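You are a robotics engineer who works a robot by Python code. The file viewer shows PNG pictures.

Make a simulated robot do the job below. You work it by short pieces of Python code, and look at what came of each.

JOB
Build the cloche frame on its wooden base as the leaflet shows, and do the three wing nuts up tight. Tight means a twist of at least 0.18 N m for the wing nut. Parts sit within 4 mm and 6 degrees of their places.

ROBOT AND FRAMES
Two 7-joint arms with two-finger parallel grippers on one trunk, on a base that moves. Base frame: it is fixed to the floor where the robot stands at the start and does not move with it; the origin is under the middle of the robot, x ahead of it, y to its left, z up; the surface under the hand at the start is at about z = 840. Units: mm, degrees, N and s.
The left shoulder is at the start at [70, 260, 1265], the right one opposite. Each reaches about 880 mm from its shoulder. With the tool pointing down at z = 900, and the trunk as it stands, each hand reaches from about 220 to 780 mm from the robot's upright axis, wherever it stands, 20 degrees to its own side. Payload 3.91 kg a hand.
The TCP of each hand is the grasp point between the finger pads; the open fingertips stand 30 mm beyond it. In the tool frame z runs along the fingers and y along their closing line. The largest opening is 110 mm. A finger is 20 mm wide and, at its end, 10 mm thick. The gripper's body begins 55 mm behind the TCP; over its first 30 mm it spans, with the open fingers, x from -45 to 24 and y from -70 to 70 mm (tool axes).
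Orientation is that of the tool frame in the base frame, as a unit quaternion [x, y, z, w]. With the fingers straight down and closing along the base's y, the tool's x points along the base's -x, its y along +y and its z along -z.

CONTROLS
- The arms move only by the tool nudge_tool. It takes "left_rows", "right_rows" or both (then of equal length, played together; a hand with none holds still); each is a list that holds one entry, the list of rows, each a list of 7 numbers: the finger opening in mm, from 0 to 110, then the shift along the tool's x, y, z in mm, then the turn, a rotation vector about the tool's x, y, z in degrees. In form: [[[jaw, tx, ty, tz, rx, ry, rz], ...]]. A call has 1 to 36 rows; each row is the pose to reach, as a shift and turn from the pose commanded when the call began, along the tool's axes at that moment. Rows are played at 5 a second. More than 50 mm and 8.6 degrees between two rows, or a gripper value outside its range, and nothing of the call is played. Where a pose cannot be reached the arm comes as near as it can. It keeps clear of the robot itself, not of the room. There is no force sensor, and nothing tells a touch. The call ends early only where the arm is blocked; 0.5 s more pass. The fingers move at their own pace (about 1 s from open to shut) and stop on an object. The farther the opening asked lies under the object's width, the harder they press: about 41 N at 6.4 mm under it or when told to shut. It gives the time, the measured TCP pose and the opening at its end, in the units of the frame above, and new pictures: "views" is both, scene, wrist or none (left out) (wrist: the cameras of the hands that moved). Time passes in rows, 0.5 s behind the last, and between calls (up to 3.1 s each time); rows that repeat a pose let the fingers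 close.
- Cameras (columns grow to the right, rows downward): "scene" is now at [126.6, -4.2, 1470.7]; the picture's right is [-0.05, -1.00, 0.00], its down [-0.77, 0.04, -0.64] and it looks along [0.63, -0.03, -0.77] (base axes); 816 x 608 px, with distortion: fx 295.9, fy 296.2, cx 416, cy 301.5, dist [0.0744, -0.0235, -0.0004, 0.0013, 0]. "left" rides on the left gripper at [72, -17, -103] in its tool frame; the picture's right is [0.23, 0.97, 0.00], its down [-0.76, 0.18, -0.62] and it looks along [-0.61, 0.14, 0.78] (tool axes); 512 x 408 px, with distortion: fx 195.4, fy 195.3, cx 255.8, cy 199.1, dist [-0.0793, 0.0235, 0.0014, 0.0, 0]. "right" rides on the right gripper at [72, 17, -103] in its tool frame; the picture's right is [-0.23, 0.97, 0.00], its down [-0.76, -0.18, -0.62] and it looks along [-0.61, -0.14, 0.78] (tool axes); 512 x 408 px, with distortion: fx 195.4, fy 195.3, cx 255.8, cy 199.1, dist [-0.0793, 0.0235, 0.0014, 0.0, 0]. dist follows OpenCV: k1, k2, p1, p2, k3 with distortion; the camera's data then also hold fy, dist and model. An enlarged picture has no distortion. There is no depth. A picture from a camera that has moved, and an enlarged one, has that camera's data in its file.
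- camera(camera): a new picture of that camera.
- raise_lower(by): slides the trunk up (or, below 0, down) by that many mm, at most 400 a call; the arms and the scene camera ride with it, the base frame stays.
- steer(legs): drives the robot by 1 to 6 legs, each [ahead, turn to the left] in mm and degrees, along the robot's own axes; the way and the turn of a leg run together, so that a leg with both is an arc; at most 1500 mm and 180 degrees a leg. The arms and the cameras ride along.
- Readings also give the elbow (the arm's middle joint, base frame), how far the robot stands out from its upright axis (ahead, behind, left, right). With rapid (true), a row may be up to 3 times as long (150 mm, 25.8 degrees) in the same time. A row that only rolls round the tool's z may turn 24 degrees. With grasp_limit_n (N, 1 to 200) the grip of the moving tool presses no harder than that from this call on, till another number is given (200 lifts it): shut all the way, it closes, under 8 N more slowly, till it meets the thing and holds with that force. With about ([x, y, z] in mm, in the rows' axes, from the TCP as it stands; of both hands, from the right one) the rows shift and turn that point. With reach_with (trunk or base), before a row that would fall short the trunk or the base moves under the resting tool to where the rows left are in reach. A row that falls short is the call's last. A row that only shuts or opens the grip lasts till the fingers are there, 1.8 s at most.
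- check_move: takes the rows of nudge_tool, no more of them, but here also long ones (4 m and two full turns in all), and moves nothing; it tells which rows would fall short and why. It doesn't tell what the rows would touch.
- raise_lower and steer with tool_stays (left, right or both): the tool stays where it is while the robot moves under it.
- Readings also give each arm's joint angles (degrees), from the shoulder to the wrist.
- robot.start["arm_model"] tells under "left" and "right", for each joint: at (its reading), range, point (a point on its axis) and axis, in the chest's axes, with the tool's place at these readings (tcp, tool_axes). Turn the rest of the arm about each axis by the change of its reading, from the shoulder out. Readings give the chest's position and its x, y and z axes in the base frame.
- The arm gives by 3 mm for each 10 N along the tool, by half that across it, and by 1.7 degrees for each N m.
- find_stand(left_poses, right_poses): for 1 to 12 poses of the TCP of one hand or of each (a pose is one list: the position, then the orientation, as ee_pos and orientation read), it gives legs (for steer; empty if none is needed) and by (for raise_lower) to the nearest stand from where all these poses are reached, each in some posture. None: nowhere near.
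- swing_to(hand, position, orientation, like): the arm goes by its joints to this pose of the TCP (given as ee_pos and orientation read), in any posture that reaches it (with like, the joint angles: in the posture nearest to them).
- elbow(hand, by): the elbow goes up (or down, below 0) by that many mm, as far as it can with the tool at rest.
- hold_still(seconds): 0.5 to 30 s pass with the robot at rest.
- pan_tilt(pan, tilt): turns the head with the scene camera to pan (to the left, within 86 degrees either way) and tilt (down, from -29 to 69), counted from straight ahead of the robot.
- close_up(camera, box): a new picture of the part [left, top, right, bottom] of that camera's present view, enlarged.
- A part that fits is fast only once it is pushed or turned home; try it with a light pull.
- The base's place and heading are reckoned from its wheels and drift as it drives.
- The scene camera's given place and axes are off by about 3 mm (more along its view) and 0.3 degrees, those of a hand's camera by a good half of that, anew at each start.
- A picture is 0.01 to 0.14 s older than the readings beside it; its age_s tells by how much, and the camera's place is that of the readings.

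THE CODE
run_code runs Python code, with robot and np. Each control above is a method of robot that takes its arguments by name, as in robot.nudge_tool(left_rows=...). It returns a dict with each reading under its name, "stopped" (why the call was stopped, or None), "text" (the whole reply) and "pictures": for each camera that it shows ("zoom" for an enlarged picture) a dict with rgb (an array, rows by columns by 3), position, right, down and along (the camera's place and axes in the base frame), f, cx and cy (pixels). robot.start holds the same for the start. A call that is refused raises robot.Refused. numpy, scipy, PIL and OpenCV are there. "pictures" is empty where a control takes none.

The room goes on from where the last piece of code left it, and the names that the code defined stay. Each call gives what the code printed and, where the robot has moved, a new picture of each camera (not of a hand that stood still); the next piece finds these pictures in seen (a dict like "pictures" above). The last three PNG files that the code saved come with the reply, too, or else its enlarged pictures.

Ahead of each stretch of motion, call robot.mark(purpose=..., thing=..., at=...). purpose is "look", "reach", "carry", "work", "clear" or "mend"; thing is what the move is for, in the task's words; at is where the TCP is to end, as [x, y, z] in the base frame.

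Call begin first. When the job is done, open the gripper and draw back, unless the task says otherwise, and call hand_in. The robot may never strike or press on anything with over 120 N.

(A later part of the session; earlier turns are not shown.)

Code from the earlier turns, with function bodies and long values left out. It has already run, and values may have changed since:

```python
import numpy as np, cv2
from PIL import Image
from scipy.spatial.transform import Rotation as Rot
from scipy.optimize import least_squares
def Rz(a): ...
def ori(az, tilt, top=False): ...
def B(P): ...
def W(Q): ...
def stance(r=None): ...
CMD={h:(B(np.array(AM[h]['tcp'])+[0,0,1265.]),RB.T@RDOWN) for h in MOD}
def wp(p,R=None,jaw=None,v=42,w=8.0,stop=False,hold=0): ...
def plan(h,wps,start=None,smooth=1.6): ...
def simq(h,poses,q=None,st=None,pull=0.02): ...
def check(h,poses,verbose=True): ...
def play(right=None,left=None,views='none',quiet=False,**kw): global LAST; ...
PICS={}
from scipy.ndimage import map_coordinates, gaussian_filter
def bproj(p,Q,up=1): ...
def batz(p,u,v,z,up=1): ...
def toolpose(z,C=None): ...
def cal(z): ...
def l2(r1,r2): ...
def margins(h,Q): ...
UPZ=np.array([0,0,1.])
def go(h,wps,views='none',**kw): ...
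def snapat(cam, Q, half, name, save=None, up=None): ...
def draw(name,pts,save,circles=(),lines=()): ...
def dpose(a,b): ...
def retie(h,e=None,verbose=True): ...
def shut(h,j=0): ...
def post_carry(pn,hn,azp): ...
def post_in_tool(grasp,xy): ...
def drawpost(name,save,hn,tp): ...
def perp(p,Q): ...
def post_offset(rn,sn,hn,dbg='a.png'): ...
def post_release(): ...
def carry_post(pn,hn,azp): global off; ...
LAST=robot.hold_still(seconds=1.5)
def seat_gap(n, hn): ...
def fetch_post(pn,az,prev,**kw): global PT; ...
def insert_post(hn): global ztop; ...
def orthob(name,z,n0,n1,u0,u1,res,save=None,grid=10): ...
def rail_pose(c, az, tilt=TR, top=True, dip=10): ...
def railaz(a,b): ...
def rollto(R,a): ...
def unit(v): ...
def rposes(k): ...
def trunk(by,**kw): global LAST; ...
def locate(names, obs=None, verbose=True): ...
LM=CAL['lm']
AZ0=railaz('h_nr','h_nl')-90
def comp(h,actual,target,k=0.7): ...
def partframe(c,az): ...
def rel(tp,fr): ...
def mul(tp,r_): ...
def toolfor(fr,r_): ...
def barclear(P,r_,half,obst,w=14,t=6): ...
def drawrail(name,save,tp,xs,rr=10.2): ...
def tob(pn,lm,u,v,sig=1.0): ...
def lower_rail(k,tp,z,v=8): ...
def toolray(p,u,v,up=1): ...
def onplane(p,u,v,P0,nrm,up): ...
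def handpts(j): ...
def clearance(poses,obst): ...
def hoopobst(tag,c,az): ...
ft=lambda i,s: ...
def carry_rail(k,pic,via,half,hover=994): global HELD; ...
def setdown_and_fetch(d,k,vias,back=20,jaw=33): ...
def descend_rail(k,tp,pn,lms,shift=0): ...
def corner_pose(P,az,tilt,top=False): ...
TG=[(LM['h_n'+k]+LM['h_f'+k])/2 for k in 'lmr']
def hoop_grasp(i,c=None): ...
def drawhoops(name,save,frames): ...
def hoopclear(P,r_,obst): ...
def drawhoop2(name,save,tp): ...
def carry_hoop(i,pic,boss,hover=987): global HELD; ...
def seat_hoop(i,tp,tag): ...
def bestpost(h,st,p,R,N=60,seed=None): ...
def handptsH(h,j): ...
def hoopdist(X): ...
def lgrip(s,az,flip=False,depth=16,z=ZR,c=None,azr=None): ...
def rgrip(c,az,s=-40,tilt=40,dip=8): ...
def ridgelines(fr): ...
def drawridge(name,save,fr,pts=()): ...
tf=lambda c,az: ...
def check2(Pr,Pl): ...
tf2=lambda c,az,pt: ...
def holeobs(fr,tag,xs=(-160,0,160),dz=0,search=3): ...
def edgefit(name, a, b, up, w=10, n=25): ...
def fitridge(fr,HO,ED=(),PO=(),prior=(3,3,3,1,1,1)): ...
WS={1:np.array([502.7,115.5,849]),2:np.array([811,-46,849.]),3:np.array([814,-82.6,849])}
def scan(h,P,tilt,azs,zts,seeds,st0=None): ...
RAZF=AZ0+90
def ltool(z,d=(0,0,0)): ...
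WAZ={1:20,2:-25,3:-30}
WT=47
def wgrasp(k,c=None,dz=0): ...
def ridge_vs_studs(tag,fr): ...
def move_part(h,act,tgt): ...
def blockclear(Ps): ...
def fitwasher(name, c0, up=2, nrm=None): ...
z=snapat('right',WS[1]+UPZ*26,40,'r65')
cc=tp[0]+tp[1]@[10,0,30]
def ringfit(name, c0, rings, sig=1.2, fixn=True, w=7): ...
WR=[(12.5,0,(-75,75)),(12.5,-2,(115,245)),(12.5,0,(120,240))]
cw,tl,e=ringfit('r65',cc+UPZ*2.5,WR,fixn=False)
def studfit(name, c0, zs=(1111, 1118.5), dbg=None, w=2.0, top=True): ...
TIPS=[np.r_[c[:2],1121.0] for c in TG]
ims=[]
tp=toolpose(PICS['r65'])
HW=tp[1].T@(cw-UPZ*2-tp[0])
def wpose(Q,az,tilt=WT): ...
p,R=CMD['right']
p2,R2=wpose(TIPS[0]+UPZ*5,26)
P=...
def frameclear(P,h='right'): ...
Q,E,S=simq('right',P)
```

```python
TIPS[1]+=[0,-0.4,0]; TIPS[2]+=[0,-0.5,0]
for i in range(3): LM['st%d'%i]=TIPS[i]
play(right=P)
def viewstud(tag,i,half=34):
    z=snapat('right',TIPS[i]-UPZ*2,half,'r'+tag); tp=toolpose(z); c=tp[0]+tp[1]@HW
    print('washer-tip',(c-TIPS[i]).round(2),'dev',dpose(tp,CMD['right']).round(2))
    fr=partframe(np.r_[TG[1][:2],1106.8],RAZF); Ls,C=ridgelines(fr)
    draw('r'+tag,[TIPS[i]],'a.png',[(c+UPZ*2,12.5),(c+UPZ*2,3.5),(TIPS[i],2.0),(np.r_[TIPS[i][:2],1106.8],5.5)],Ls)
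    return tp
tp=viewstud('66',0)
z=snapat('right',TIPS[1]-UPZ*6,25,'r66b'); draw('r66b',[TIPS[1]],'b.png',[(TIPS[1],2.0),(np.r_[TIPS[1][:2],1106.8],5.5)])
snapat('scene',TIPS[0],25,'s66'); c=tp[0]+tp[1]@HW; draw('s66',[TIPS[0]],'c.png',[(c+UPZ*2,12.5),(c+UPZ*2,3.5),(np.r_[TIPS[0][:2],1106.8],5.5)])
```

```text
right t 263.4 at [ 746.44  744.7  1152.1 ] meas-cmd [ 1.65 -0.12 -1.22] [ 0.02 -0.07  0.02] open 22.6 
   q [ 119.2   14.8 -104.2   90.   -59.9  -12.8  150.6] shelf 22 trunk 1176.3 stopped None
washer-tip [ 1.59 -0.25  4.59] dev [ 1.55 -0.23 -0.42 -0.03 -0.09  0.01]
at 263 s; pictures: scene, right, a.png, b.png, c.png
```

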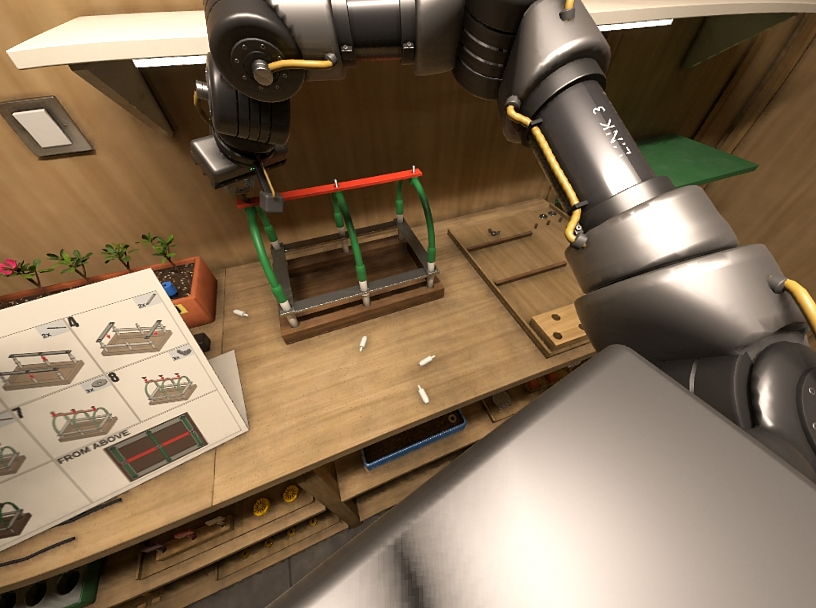

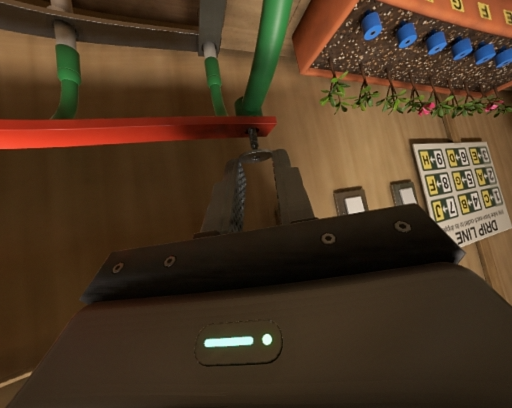

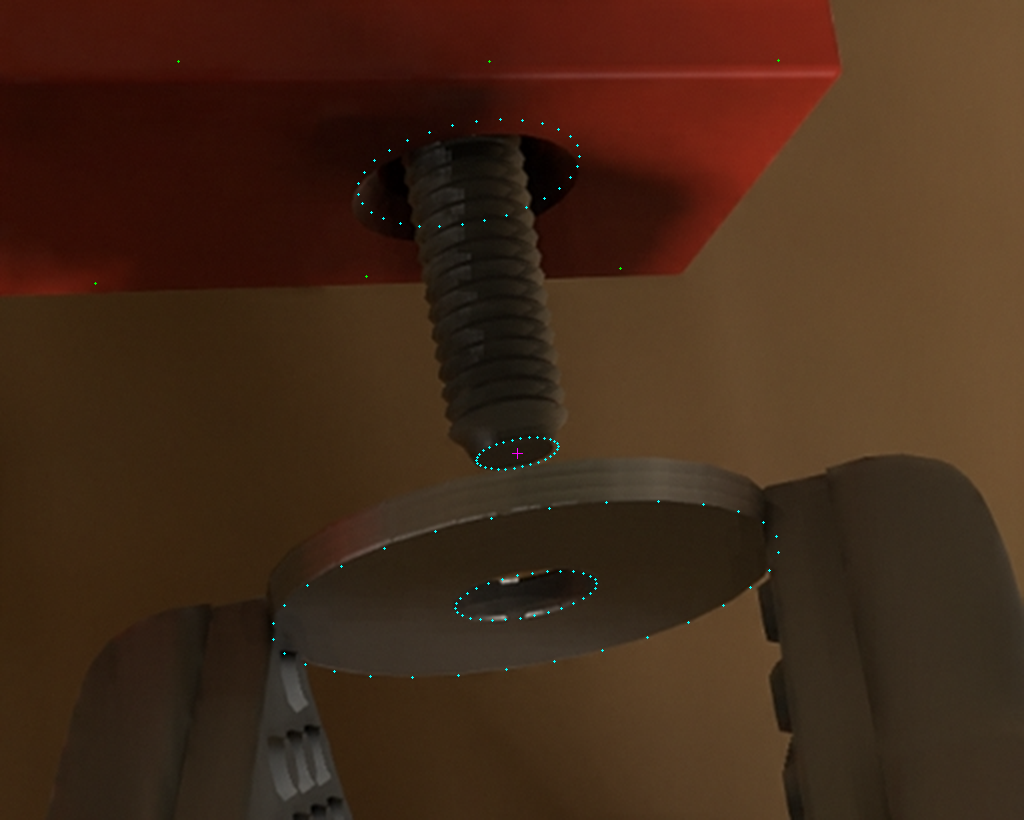

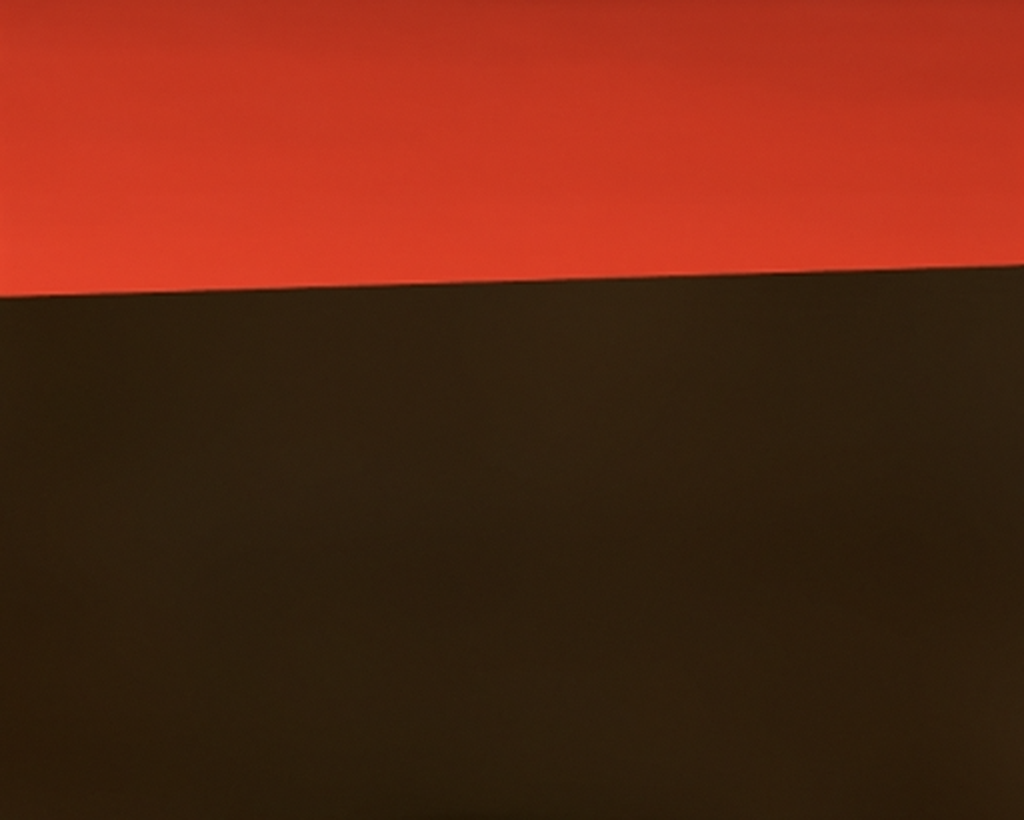

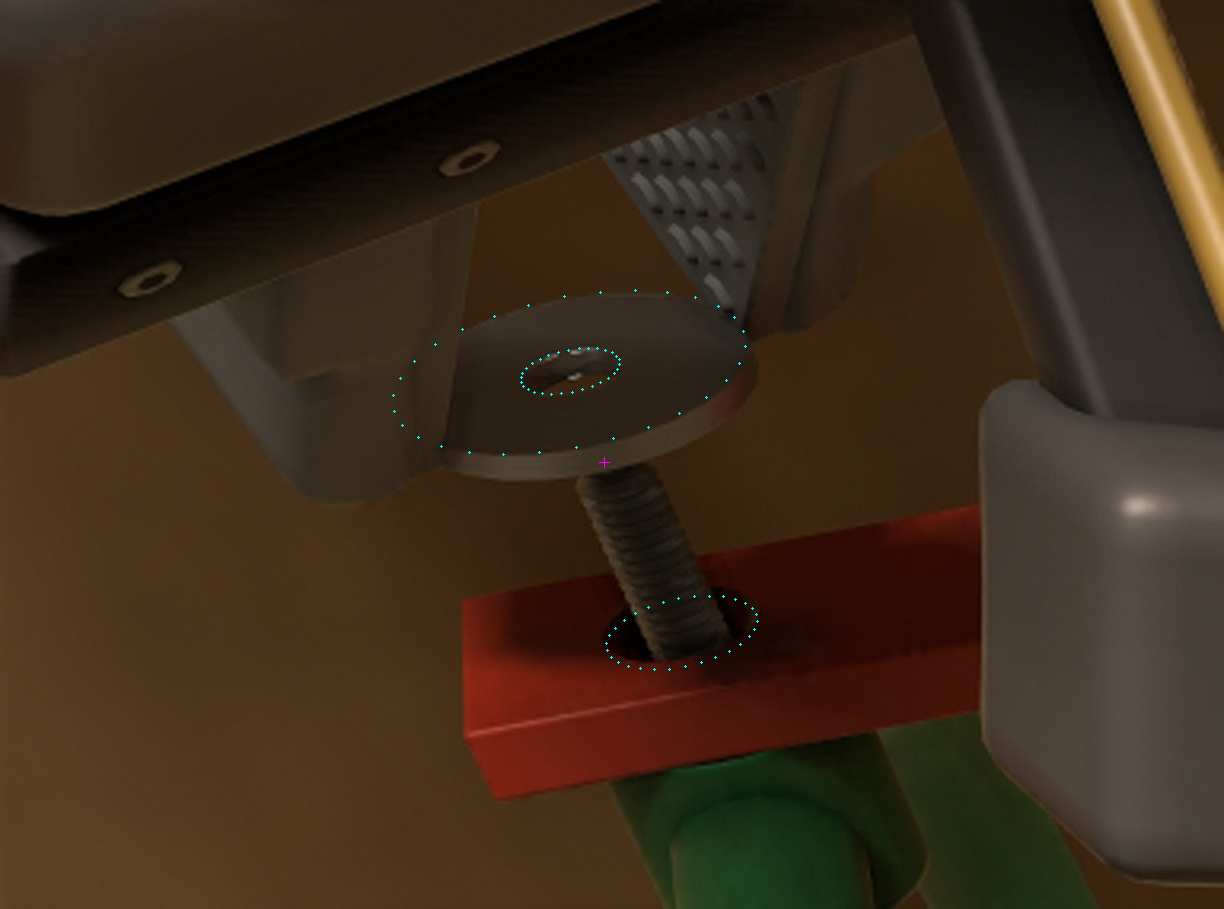

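```python
p,R=CMD['right']
go('right',[wp(p+[-1.7,0.2,-3.6],R,v=2.5)])
tp=viewstud('67',0)
snapat('scene',TIPS[0],25,'s67'); c=tp[0]+tp[1]@HW; draw('s67',[TIPS[0]],'c.png',[(c+UPZ*2,12.5),(c+UPZ*2,3.5),(np.r_[TIPS[0][:2],1106.8],5.5)])
```

```text
right t 264.1 at [ 744.02  744.29 1149.4 ] meas-cmd [ 0.94 -0.73 -0.32] [ 0.02 -0.07  0.02] open 22.6 
   q [ 118.9   15.  -104.2   90.7  -59.9  -13.4  150.9] shelf 26 trunk 1176.3 stopped None
washer-tip [-0.03 -0.83  1.02] dev [ 1.61 -1.04 -0.41  0.03 -0.11 -0.05]
at 264 s; pictures: scene, right, a.png, c.png
```

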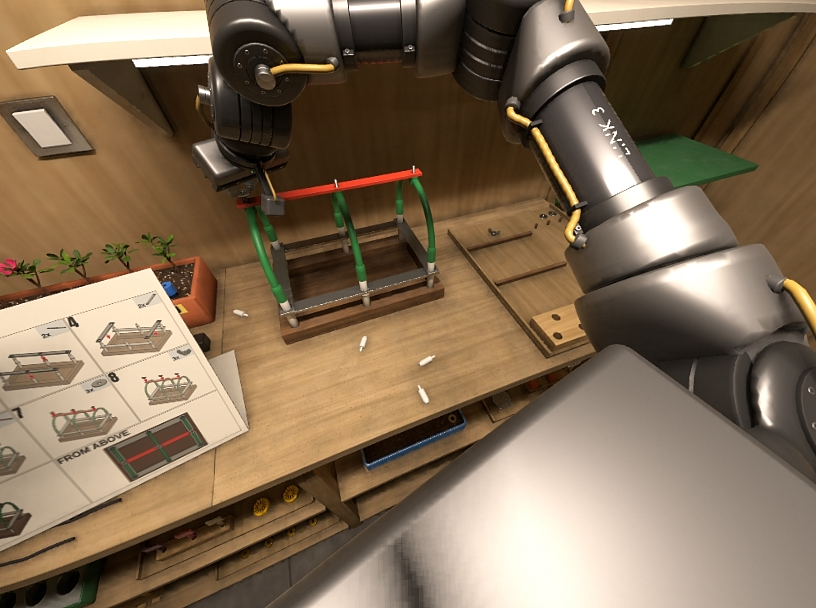

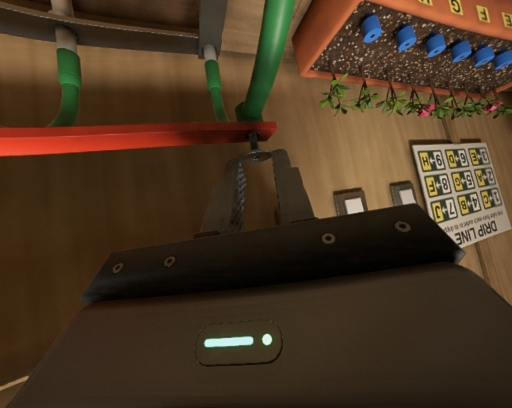

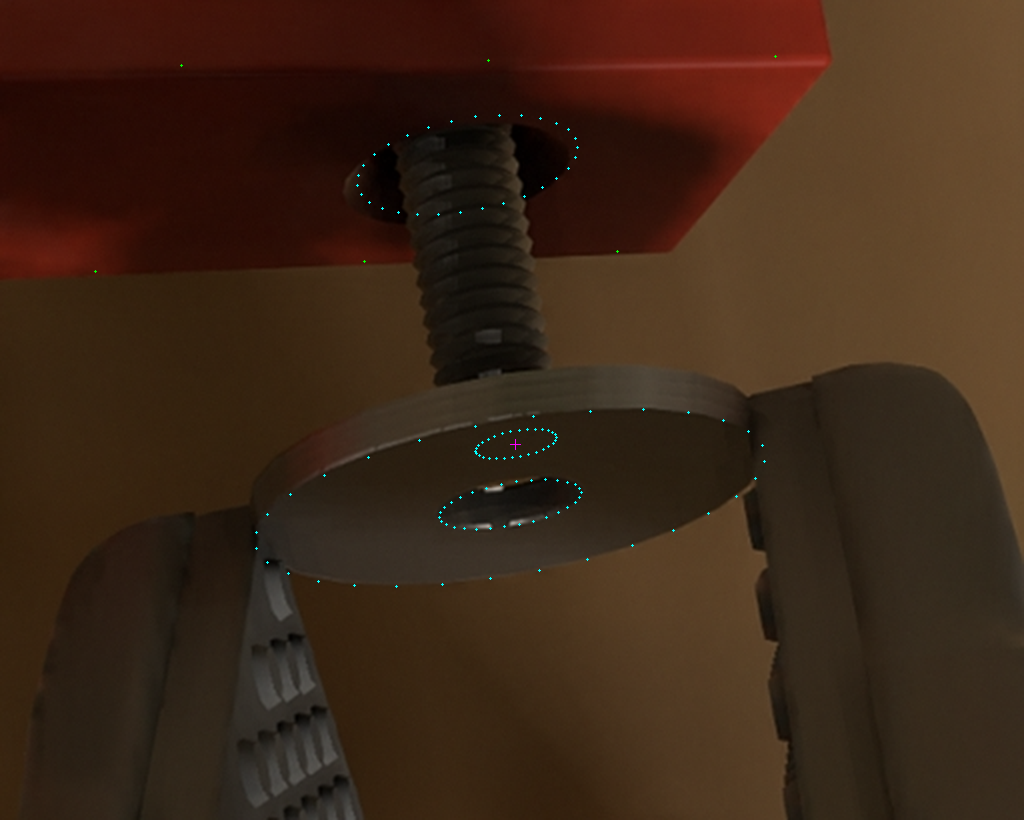

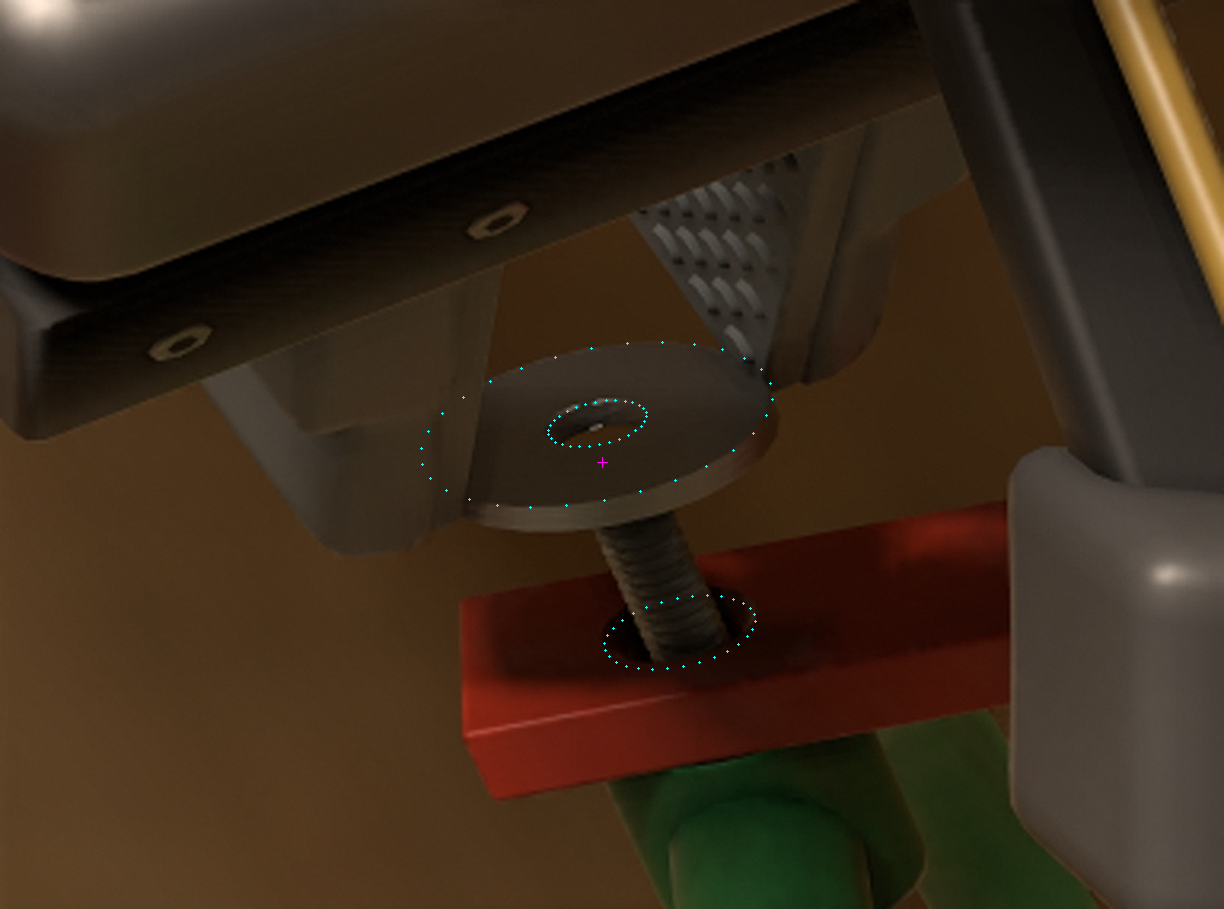

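```python
p,R=CMD['right']
go('right',[wp(p+[0,0.45,-6],R,v=2.5)])
tp=viewstud('68',0)
```

```text
right t 265.0 at [ 742.69  745.49 1143.7 ] meas-cmd [-0.39  0.02 -0.02] [ 0.02 -0.07  0.02] open 22.6 
   q [ 118.3   14.9 -104.2   91.1  -59.7  -14.1  151.2] shelf 31 trunk 1176.3 stopped None
washer-tip [-1.03  0.69 -4.66] dev [ 0.64  0.01 -0.08  0.06 -0.06 -0.  ]
at 265 s; pictures: scene, right, a.png
```

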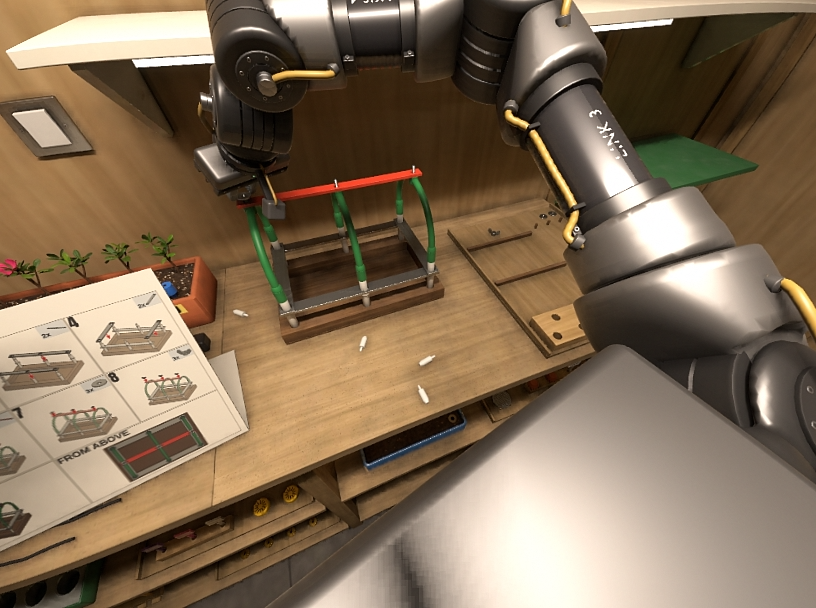

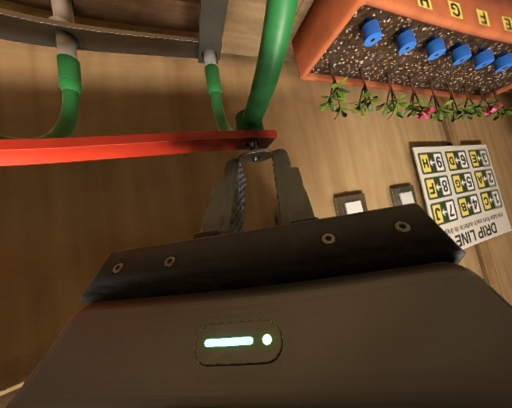

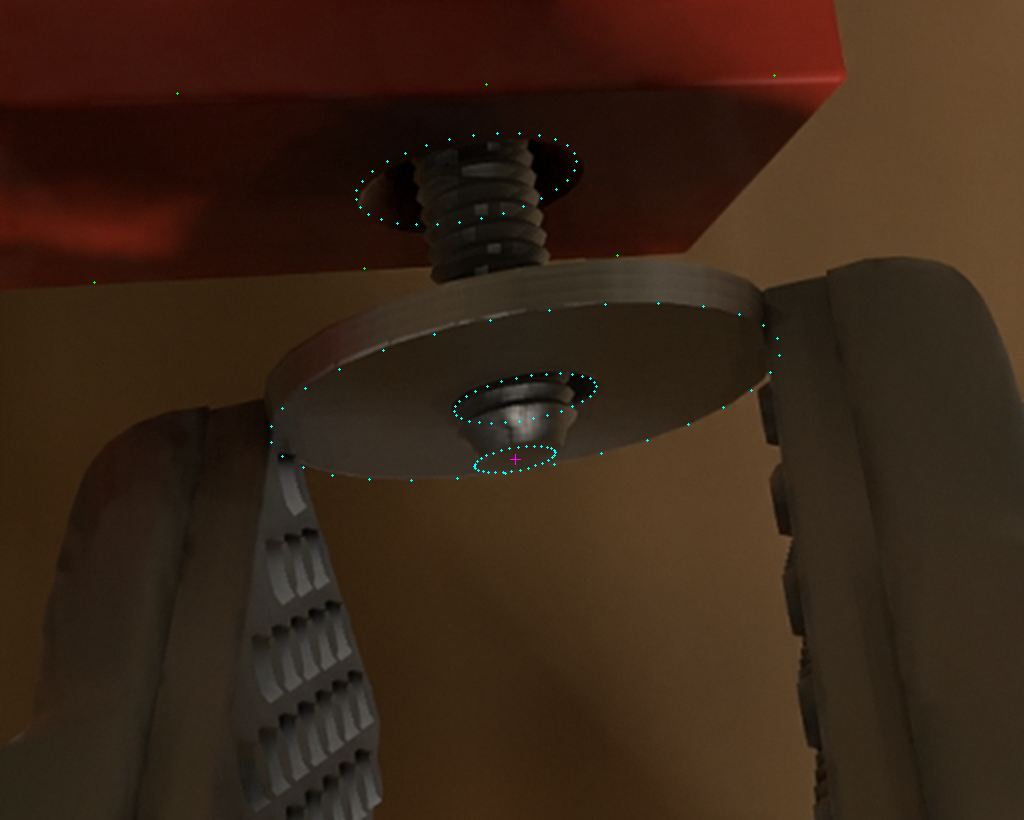

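```python
p,R=CMD['right']; p1=p+[0.4,-0.3,-8.6]
P1=plan('right',[wp(p1,R,v=3.5)])+[(p1,R,33)]
play(right=P1)
tp=viewstud('69',0)
WAZ[2]=-28; WAZ[3]=-36
st=stance()
for k in(2,3):
  for zt in(1177,1120,1080,1040):
    p,R=wgrasp(k); print(k,zt,bestpost('right',st[:3]+(zt,),p,R,N=30,seed=[100,80,-100,40,-50,10,70]))
```

```text
right t 266.3 at [ 743.07  744.24 1136.7 ] meas-cmd [-0.41 -0.93  1.58] [ 0.11 -0.15 -0.09] open 33.1 
   q [ 117.5   15.2 -104.4   91.8  -59.4  -15.2  151.3] shelf 36 trunk 1176.4 stopped None
washer-tip [ -1.04  -0.42 -12.38] dev [ 0.17 -0.8   0.77  0.08 -0.18 -0.05]
2 1177 (np.float64(19.9), array([ 73.,  63., -91.,  35., -28.,  -2., 104.]), 114, 20, np.float64(0.0))
2 1120 (np.float64(25.5), array([ 80.,  67., -89.,  40., -36.,  -6., 100.]), 114, 25, np.float64(0.0))
2 1080 (np.float64(26.9), array([ 87.,  68., -90.,  42., -41.,  -8.,  99.]), 114, 27, np.float64(0.0))
2 1040 (np.float64(26.7), array([ 94.,  68., -92.,  42., -46.,  -9.,  98.]), 114, 27, np.float64(0.0))
3 1177 (np.float64(1.1), array([ 58.,  46.,  24.,  16.,  -5., -38.,  -0.]), 101, 1, np.float64(0.0))
3 1120 (np.float64(3.2), array([ 67.,  57., -27.,  18., -34., -29.,  54.]), 101, 3, np.float64(0.0))
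3 1080 (np.float64(5.1), array([ 88.,  59., -95.,  20., -40.,  -1., 100.]), 101, 5, np.float64(0.0))
3 1040 (np.float64(5.2), array([ 81.,  60., -47.,  20., -44., -28.,  67.]), 101, 5, np.float64(0.0))
at 266 s; pictures: scene, right, a.png
```

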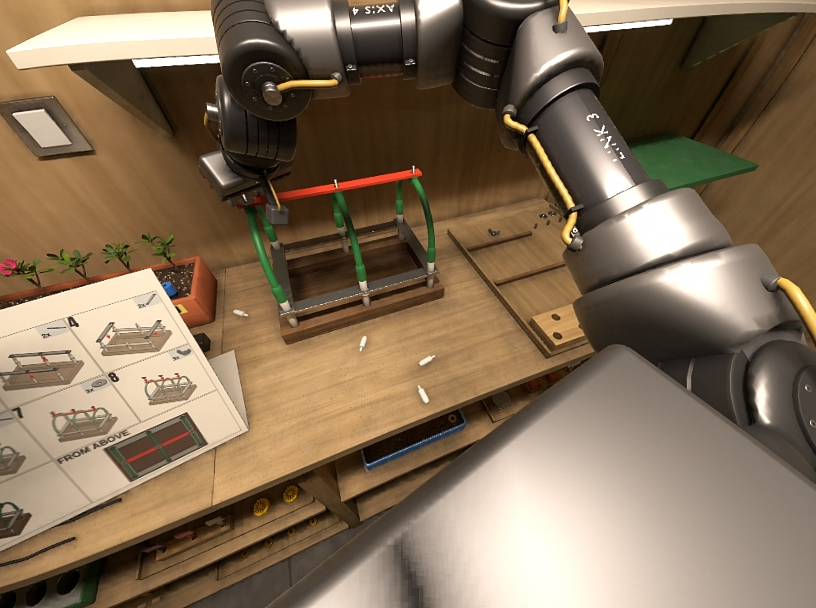

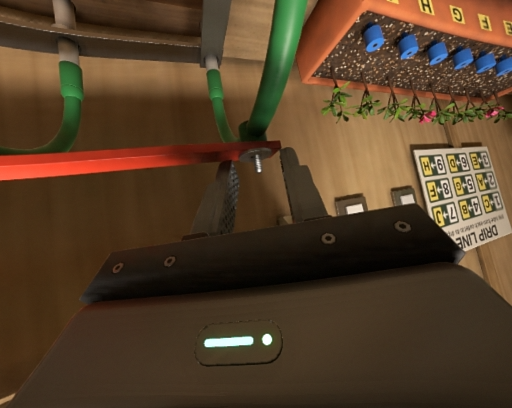

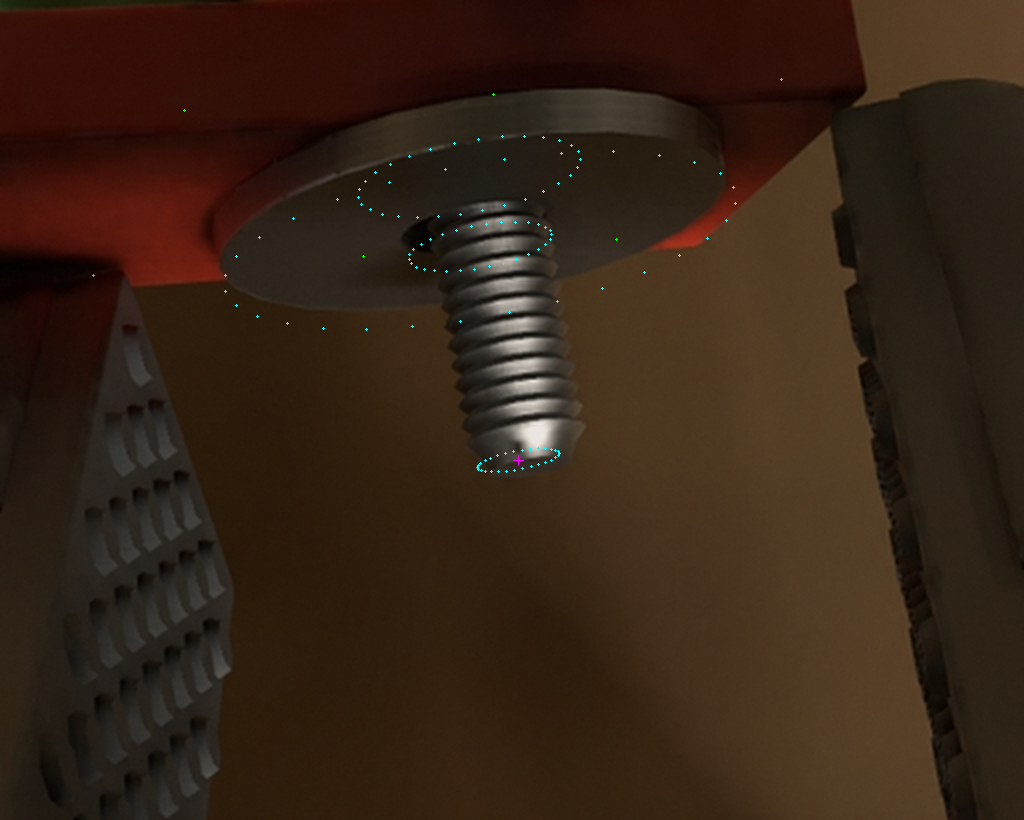

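```python
def leave_stud():
    p,R=CMD['right']; return [wp(p-R[:,2]*14+UPZ*12,v=16),wp(p-R[:,2]*30+UPZ*8+[-35,-35,0],v=36)]
pw,Rw=wgrasp(2,dz=16); pw=pw-Rz(WAZ[2])[:,0]*4
P=plan('right',leave_stud()+[wp([675,330,1140],ori(14,54)),wp([720,130,1050],ori(-12,50),33),wp(pw+UPZ*90,Rw,33,v=36)],smooth=2.2)
Q,E,S=simq('right',P); print(len(P),E.max().round(1),margins('right',Q).round(),S.round(),frameclear(P),Q[-1].round()); cm=check('right',P)
def greenclear(P):
    return min(np.linalg.norm(np.maximum(np.array([[650,-1e4,900]])-X,0)+np.maximum(X-[[946,-141,967]],0),axis=1).min() for X in [handptsH('right',j)@R.T+p for p,R,j in P])
print(greenclear(P+[(pw-UPZ*16,Rw,33),(*wgrasp(3),33)]))
assert E.max()<2 and S.min()>8 and min(frameclear(P)[2:])>8 and 'every' in cm['text']
robot.mark(purpose='reach',thing='washer',at=[float(x) for x in W(wgrasp(2)[0])])
play(right=P); trunk(-90)
z=snapat('right',WS[2]+UPZ*5,56,'r70'); tp=toolpose(z); print(dpose(tp,CMD['right']))
draw('r70',[],'a.png',[(WS[k]+UPZ*2,r_) for k in(2,3) for r_ in(12.5,3.5)])
snapat('scene',WS[2]+[0,-15,5],25,'s70'); draw('s70',[],'b.png',[(WS[k]+UPZ*2,r_) for k in(2,3) for r_ in(12.5,3.5)])
```

```text
25 0.0 [45. 38. 38. 18. 15. 92. 12.] [ 36.  32.  28.  28.  35.  41.  46.  51.  57.  62.  67.  73.  79.  87.  98. 105. 104. 104. 104. 104. 101.  98.  96.  95.  95.] [4, 12, 22, 33, 41, 40, 37, 40, 39, 29, 32, 37, 65, 94, 128, 156, 182, 212, 238, 261, 286, 309, 332, 348, 355] [  97.   69. -109.   46.  -38.   -4.  108.]
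right 25 rows | every row is in reach | sim err 0.0 shelf min 28 at 3 q [  97.   69. -109.   46.  -38.   -4.  108.]
36.00522486030869
right t 271.8 at [793.17 -38.33 983.1 ] meas-cmd [-0.95 -1.31  0.33] [ 0.31 -0.1   0.04] open 33.1 
   q [ 100.8   68.4 -116.4   46.8  -36.1   -1.9  111.6] shelf 94 trunk 1177.8 stopped None
left t 273.5 at [ 501.6 1010.7 1113.8] meas-cmd [ 1.6  0.7 -1.2] [-0.3   0.15 -0.19] open 20.2 
   q [ 89.7  78.6 -70.7 134.1 -24.    0.5 103.5] shelf 232 trunk 1089.5 stopped None
right t 273.5 at [792.32 -37.27 892.6 ] meas-cmd [-1.79 -0.25 -0.17] [ 0.26 -0.1   0.14] open 33.1 
   q [ 101.9   68.2 -119.2   47.4  -35.    -1.4  113.2] shelf 120 trunk 1089.5 stopped None
[-2.05 -0.63 -0.12  0.27 -0.16  0.11]
at 273 s; pictures: scene, right, left, a.png, b.png
```

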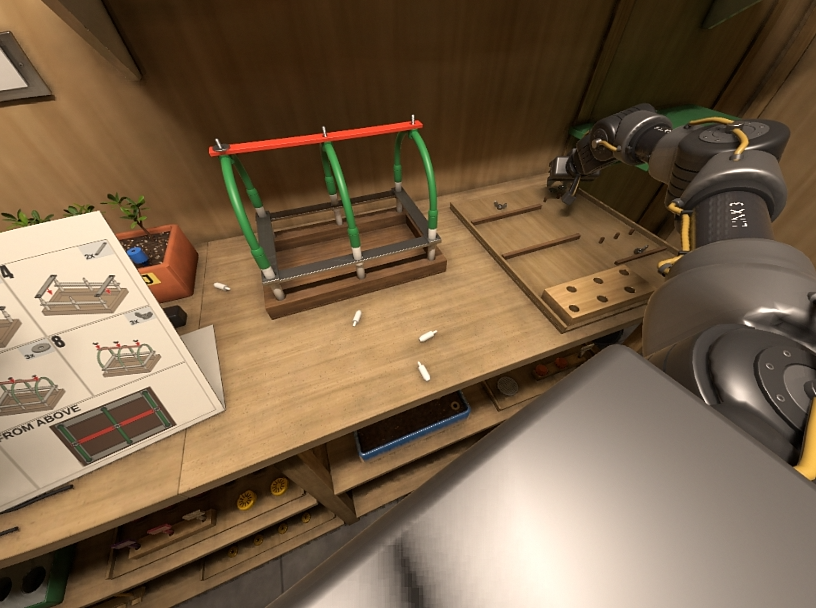

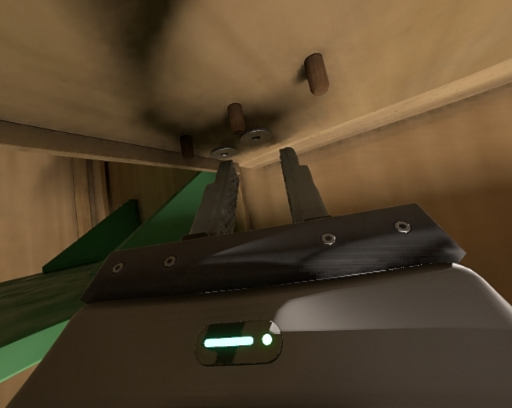

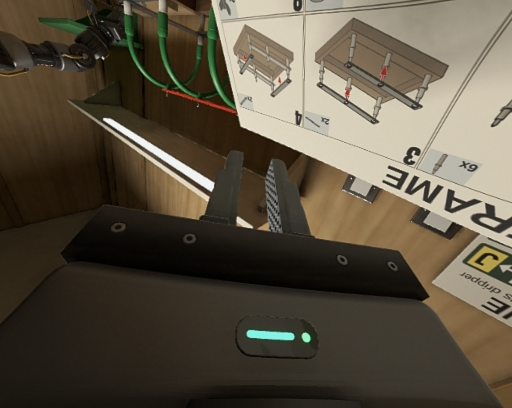

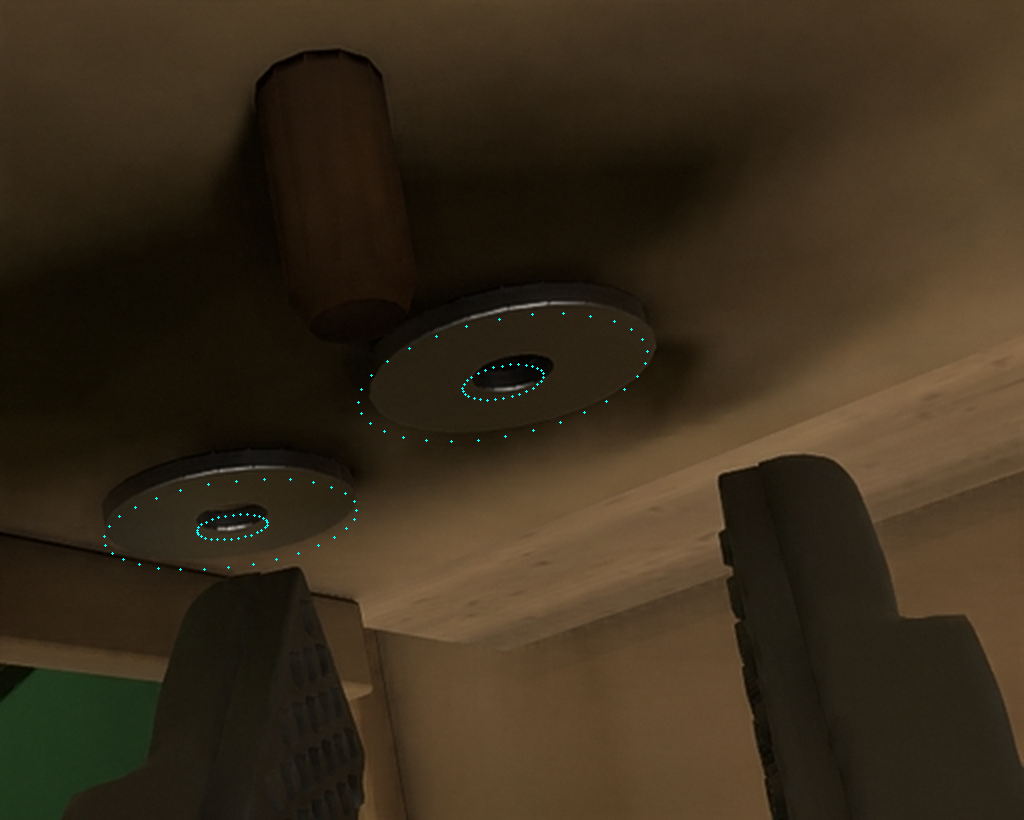

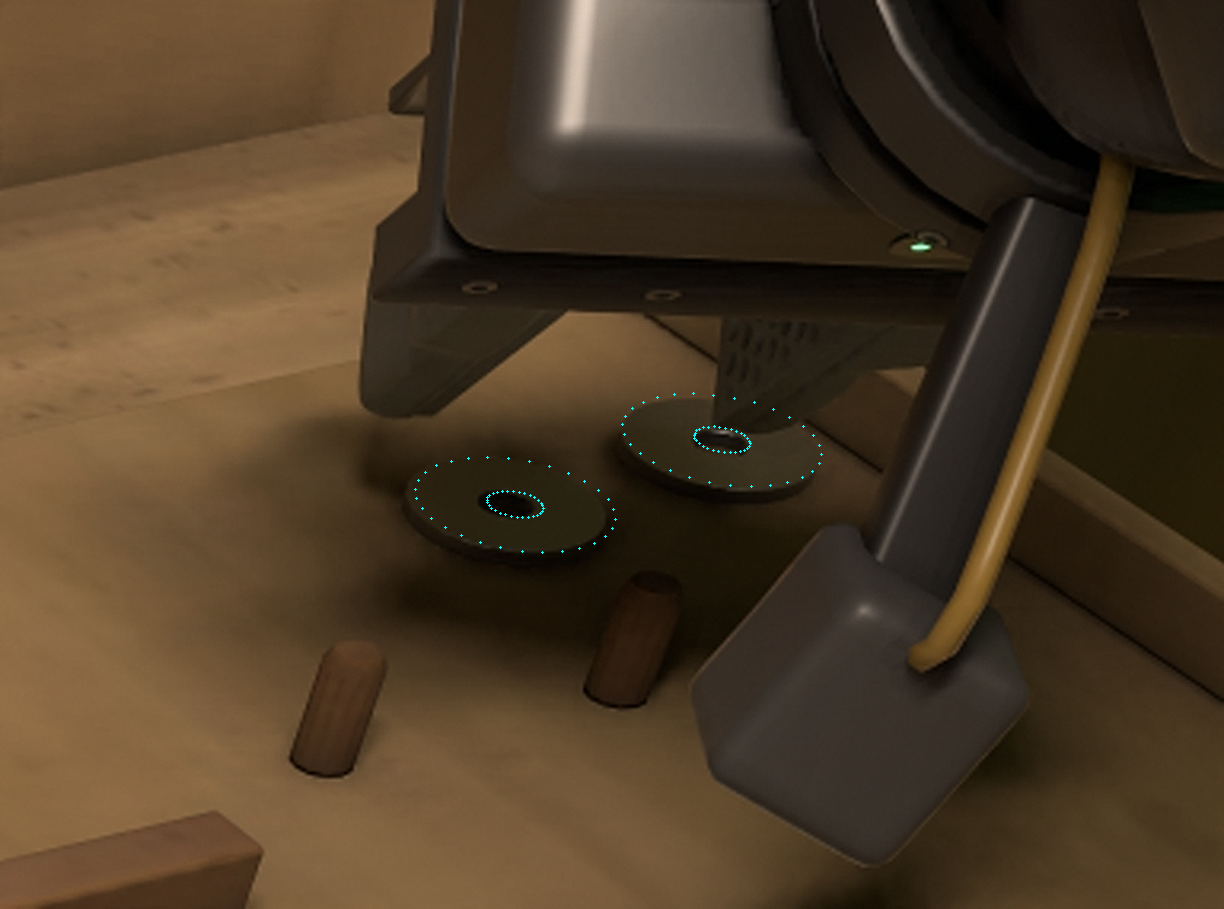

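```python
for k,uv in((2,(512,372)),(3,(231,516))):
    c0=batz(cal('r70'),*uv,851,2); cw,tl,e=ringfit('r70',c0,WR,w=4); print(k,c0,cw,e); WS[k]=np.r_[(c0[:2]+cw[:2])/2,(851+cw[2])/2-2]
draw('r70',[],'c.png',[(WS[k]+UPZ*2,r_) for k in(2,3) for r_ in(12.5,3.5)])
pg,Rg=wgrasp(2,dz=-1.2); p,R=comp('right',tp,(pg,Rg),0.7)
go('right',[wp(p+UPZ*7,R,v=6),wp(p,R,v=4)])
z=snapat('right',WS[2]+UPZ*2,44,'r71'); tp=toolpose(z); cc=tp[0]+tp[1]@[10,0,30]; print(dpose(tp,(pg,Rg)),cc)
cw,tl,e=ringfit('r71',WS[2]+UPZ*2,WR,w=7); print(Rz(WAZ[2]).T@(cw-cc),e)
draw('r71',[],'a.png',[(cw,12.5),(cw,3.5)])
```

```text
2 [810.05 -44.25 851.  ] [813.1  -46.12 849.48] 0.3784225738736382
3 [811.73 -80.35 851.  ] [816.19 -85.01 848.77] 0.34038721976689346
right t 274.9 at [798.68 -37.03 875.9 ] meas-cmd [-0.98  0.61  1.  ] [-0.02 -0.29  0.16] open 33.1 
   q [  98.1   66.6 -118.7   44.7  -32.5   -0.2  114. ] shelf 114 trunk 1089.5 stopped None
[-0.2   0.2   1.72 -0.15 -0.13  0.1 ] [811.45 -45.03 848.81]
[ 8.17 -0.32 -0.77] 0.8133149866383047
at 275 s; pictures: scene, right, c.png, a.png
```

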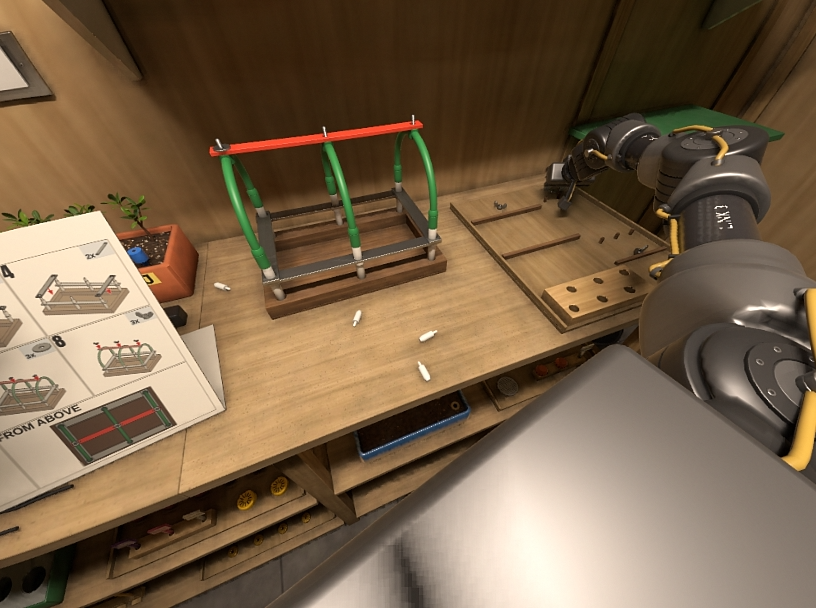

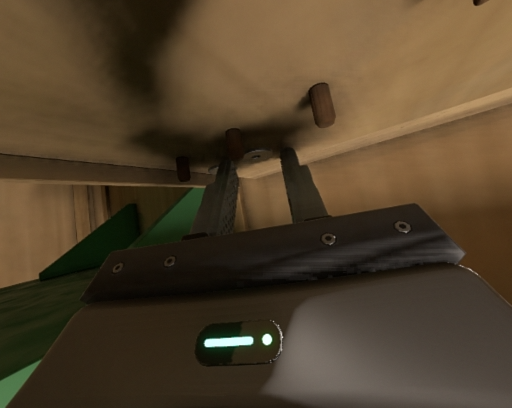

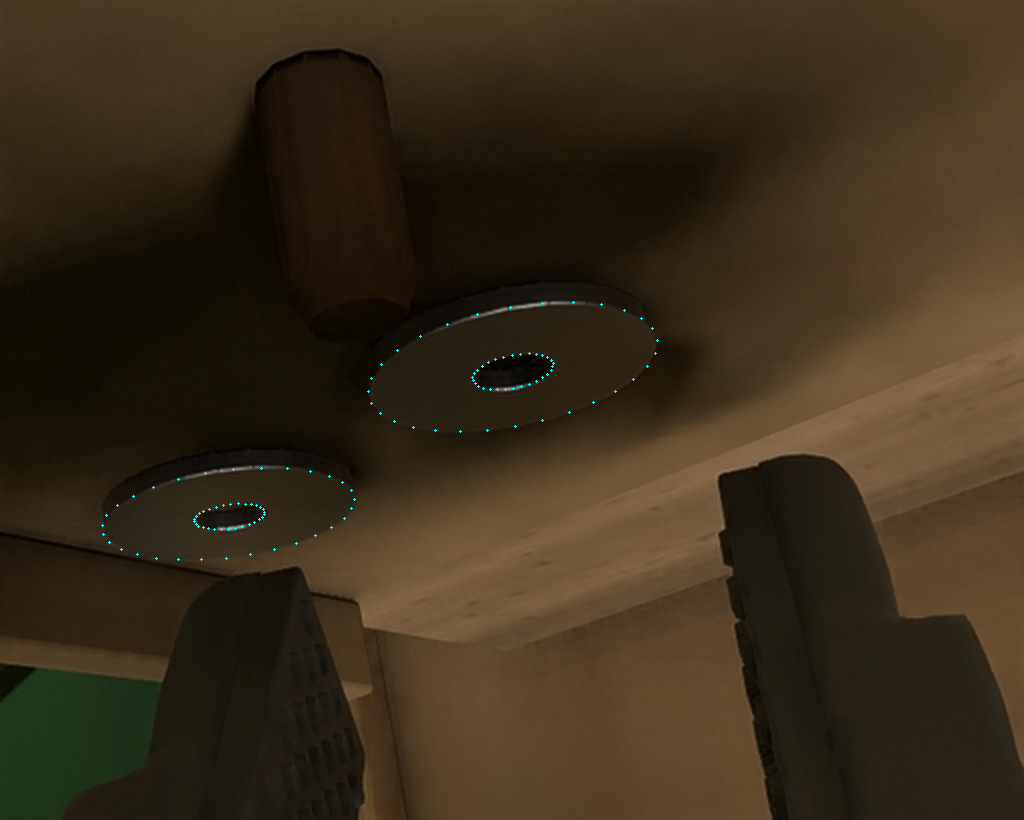

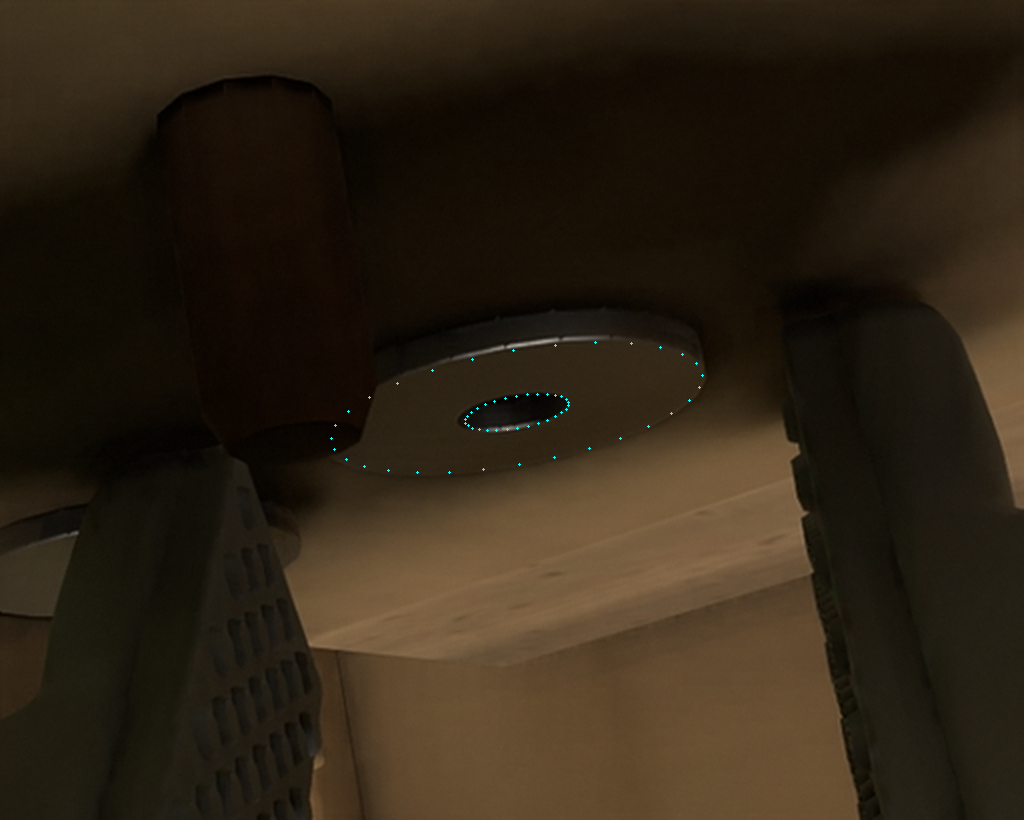

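```python
q=batz(cal('r71'),514,412,cc[2]+2.4,2); d=Rz(WAZ[2]).T@(q-cc); print(d)
assert abs(d[0])<1.6
def pinch_washer(k,i,tag,azp):
    p,R=CMD['right']
    play(right=[(p,R,0)],grasp_limit_n=12)
    assert 21.5<LAST['right_opening']<26.5
    robot.mark(purpose='carry',thing='washer',at=[float(x) for x in W(corner_pose(np.r_[TG[i][:2],1107.5],azp,WT)[0])])
    go('right',[wp(p+UPZ*30,R,v=11)])
    z=snapat('right',WS[k]+UPZ*31,40,'r'+tag); tp=toolpose(z); cc=tp[0]+tp[1]@[10,0,30]
    cw,tl,e=ringfit('r'+tag,cc+UPZ*2.45,WR,fixn=False); print('in hand',Rz(WAZ[k]).T@(cw-cc),tl,e)
    draw('r'+tag,[],'a.png',[(cw,12.5),(cw,3.5)]); return tp,cw
tp,cw=pinch_washer(2,1,'72',22)
```

```text
[-2.26  0.61  2.4 ]
Traceback (most recent call last):
  File "code135", line 3, in <module>
    assert abs(d[0])<1.6
           ^^^^^^^^^^^^^
AssertionError
at 275 s; pictures: none, as the robot has not moved
```

```python
def pinch_washer(k,i,tag,azp,d=(0,0,0)):
    p,R=CMD['right']; p=p+Rz(WAZ[k])@np.array(d,float)
    play(right=[(p,R,30),(p,R,0)],grasp_limit_n=12)
    assert 21.5<LAST['right_opening']<26.5
    robot.mark(purpose='carry',thing='washer',at=[float(x) for x in W(corner_pose(np.r_[TG[i][:2],1107.5],azp,WT)[0])])
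    go('right',[wp(p+UPZ*30,R,v=11)])
    z=snapat('right',WS[k]+UPZ*31,40,'r'+tag); tp=toolpose(z); cc=tp[0]+tp[1]@[10,0,30]
    cw,tl,e=ringfit('r'+tag,cc+UPZ*2.45,WR,fixn=False); print('in hand',Rz(WAZ[k]).T@(cw-cc),tl,e)
    draw('r'+tag,[],'a.png',[(cw,12.5),(cw,3.5)]); return tp,cw
tp,cw=pinch_washer(2,1,'72',22,(-0.9,0.5,-0.6))
```

```text
right t 277.0 at [797.4  -36.78 875.6 ] meas-cmd [-1.7 -0.   1.3] [ 0.08 -0.4   0.22] open 22.3 
   q [  98.1   67.  -118.4   45.4  -32.4   -0.8  114.1] shelf 115 trunk 1089.1 stopped None
right t 278.3 at [797.88 -38.85 903.9 ] meas-cmd [-1.21 -2.07 -0.4 ] [ 0.25 -0.09  0.11] open 22.3 
   q [ 102.3   67.1 -117.7   45.3  -36.9   -1.2  111.6] shelf 114 trunk 1089.2 stopped None
in hand [ 3.51 -0.07  1.1 ] [0.26 0.29] 0.19572835823294962
at 278 s; pictures: scene, right, a.png
```

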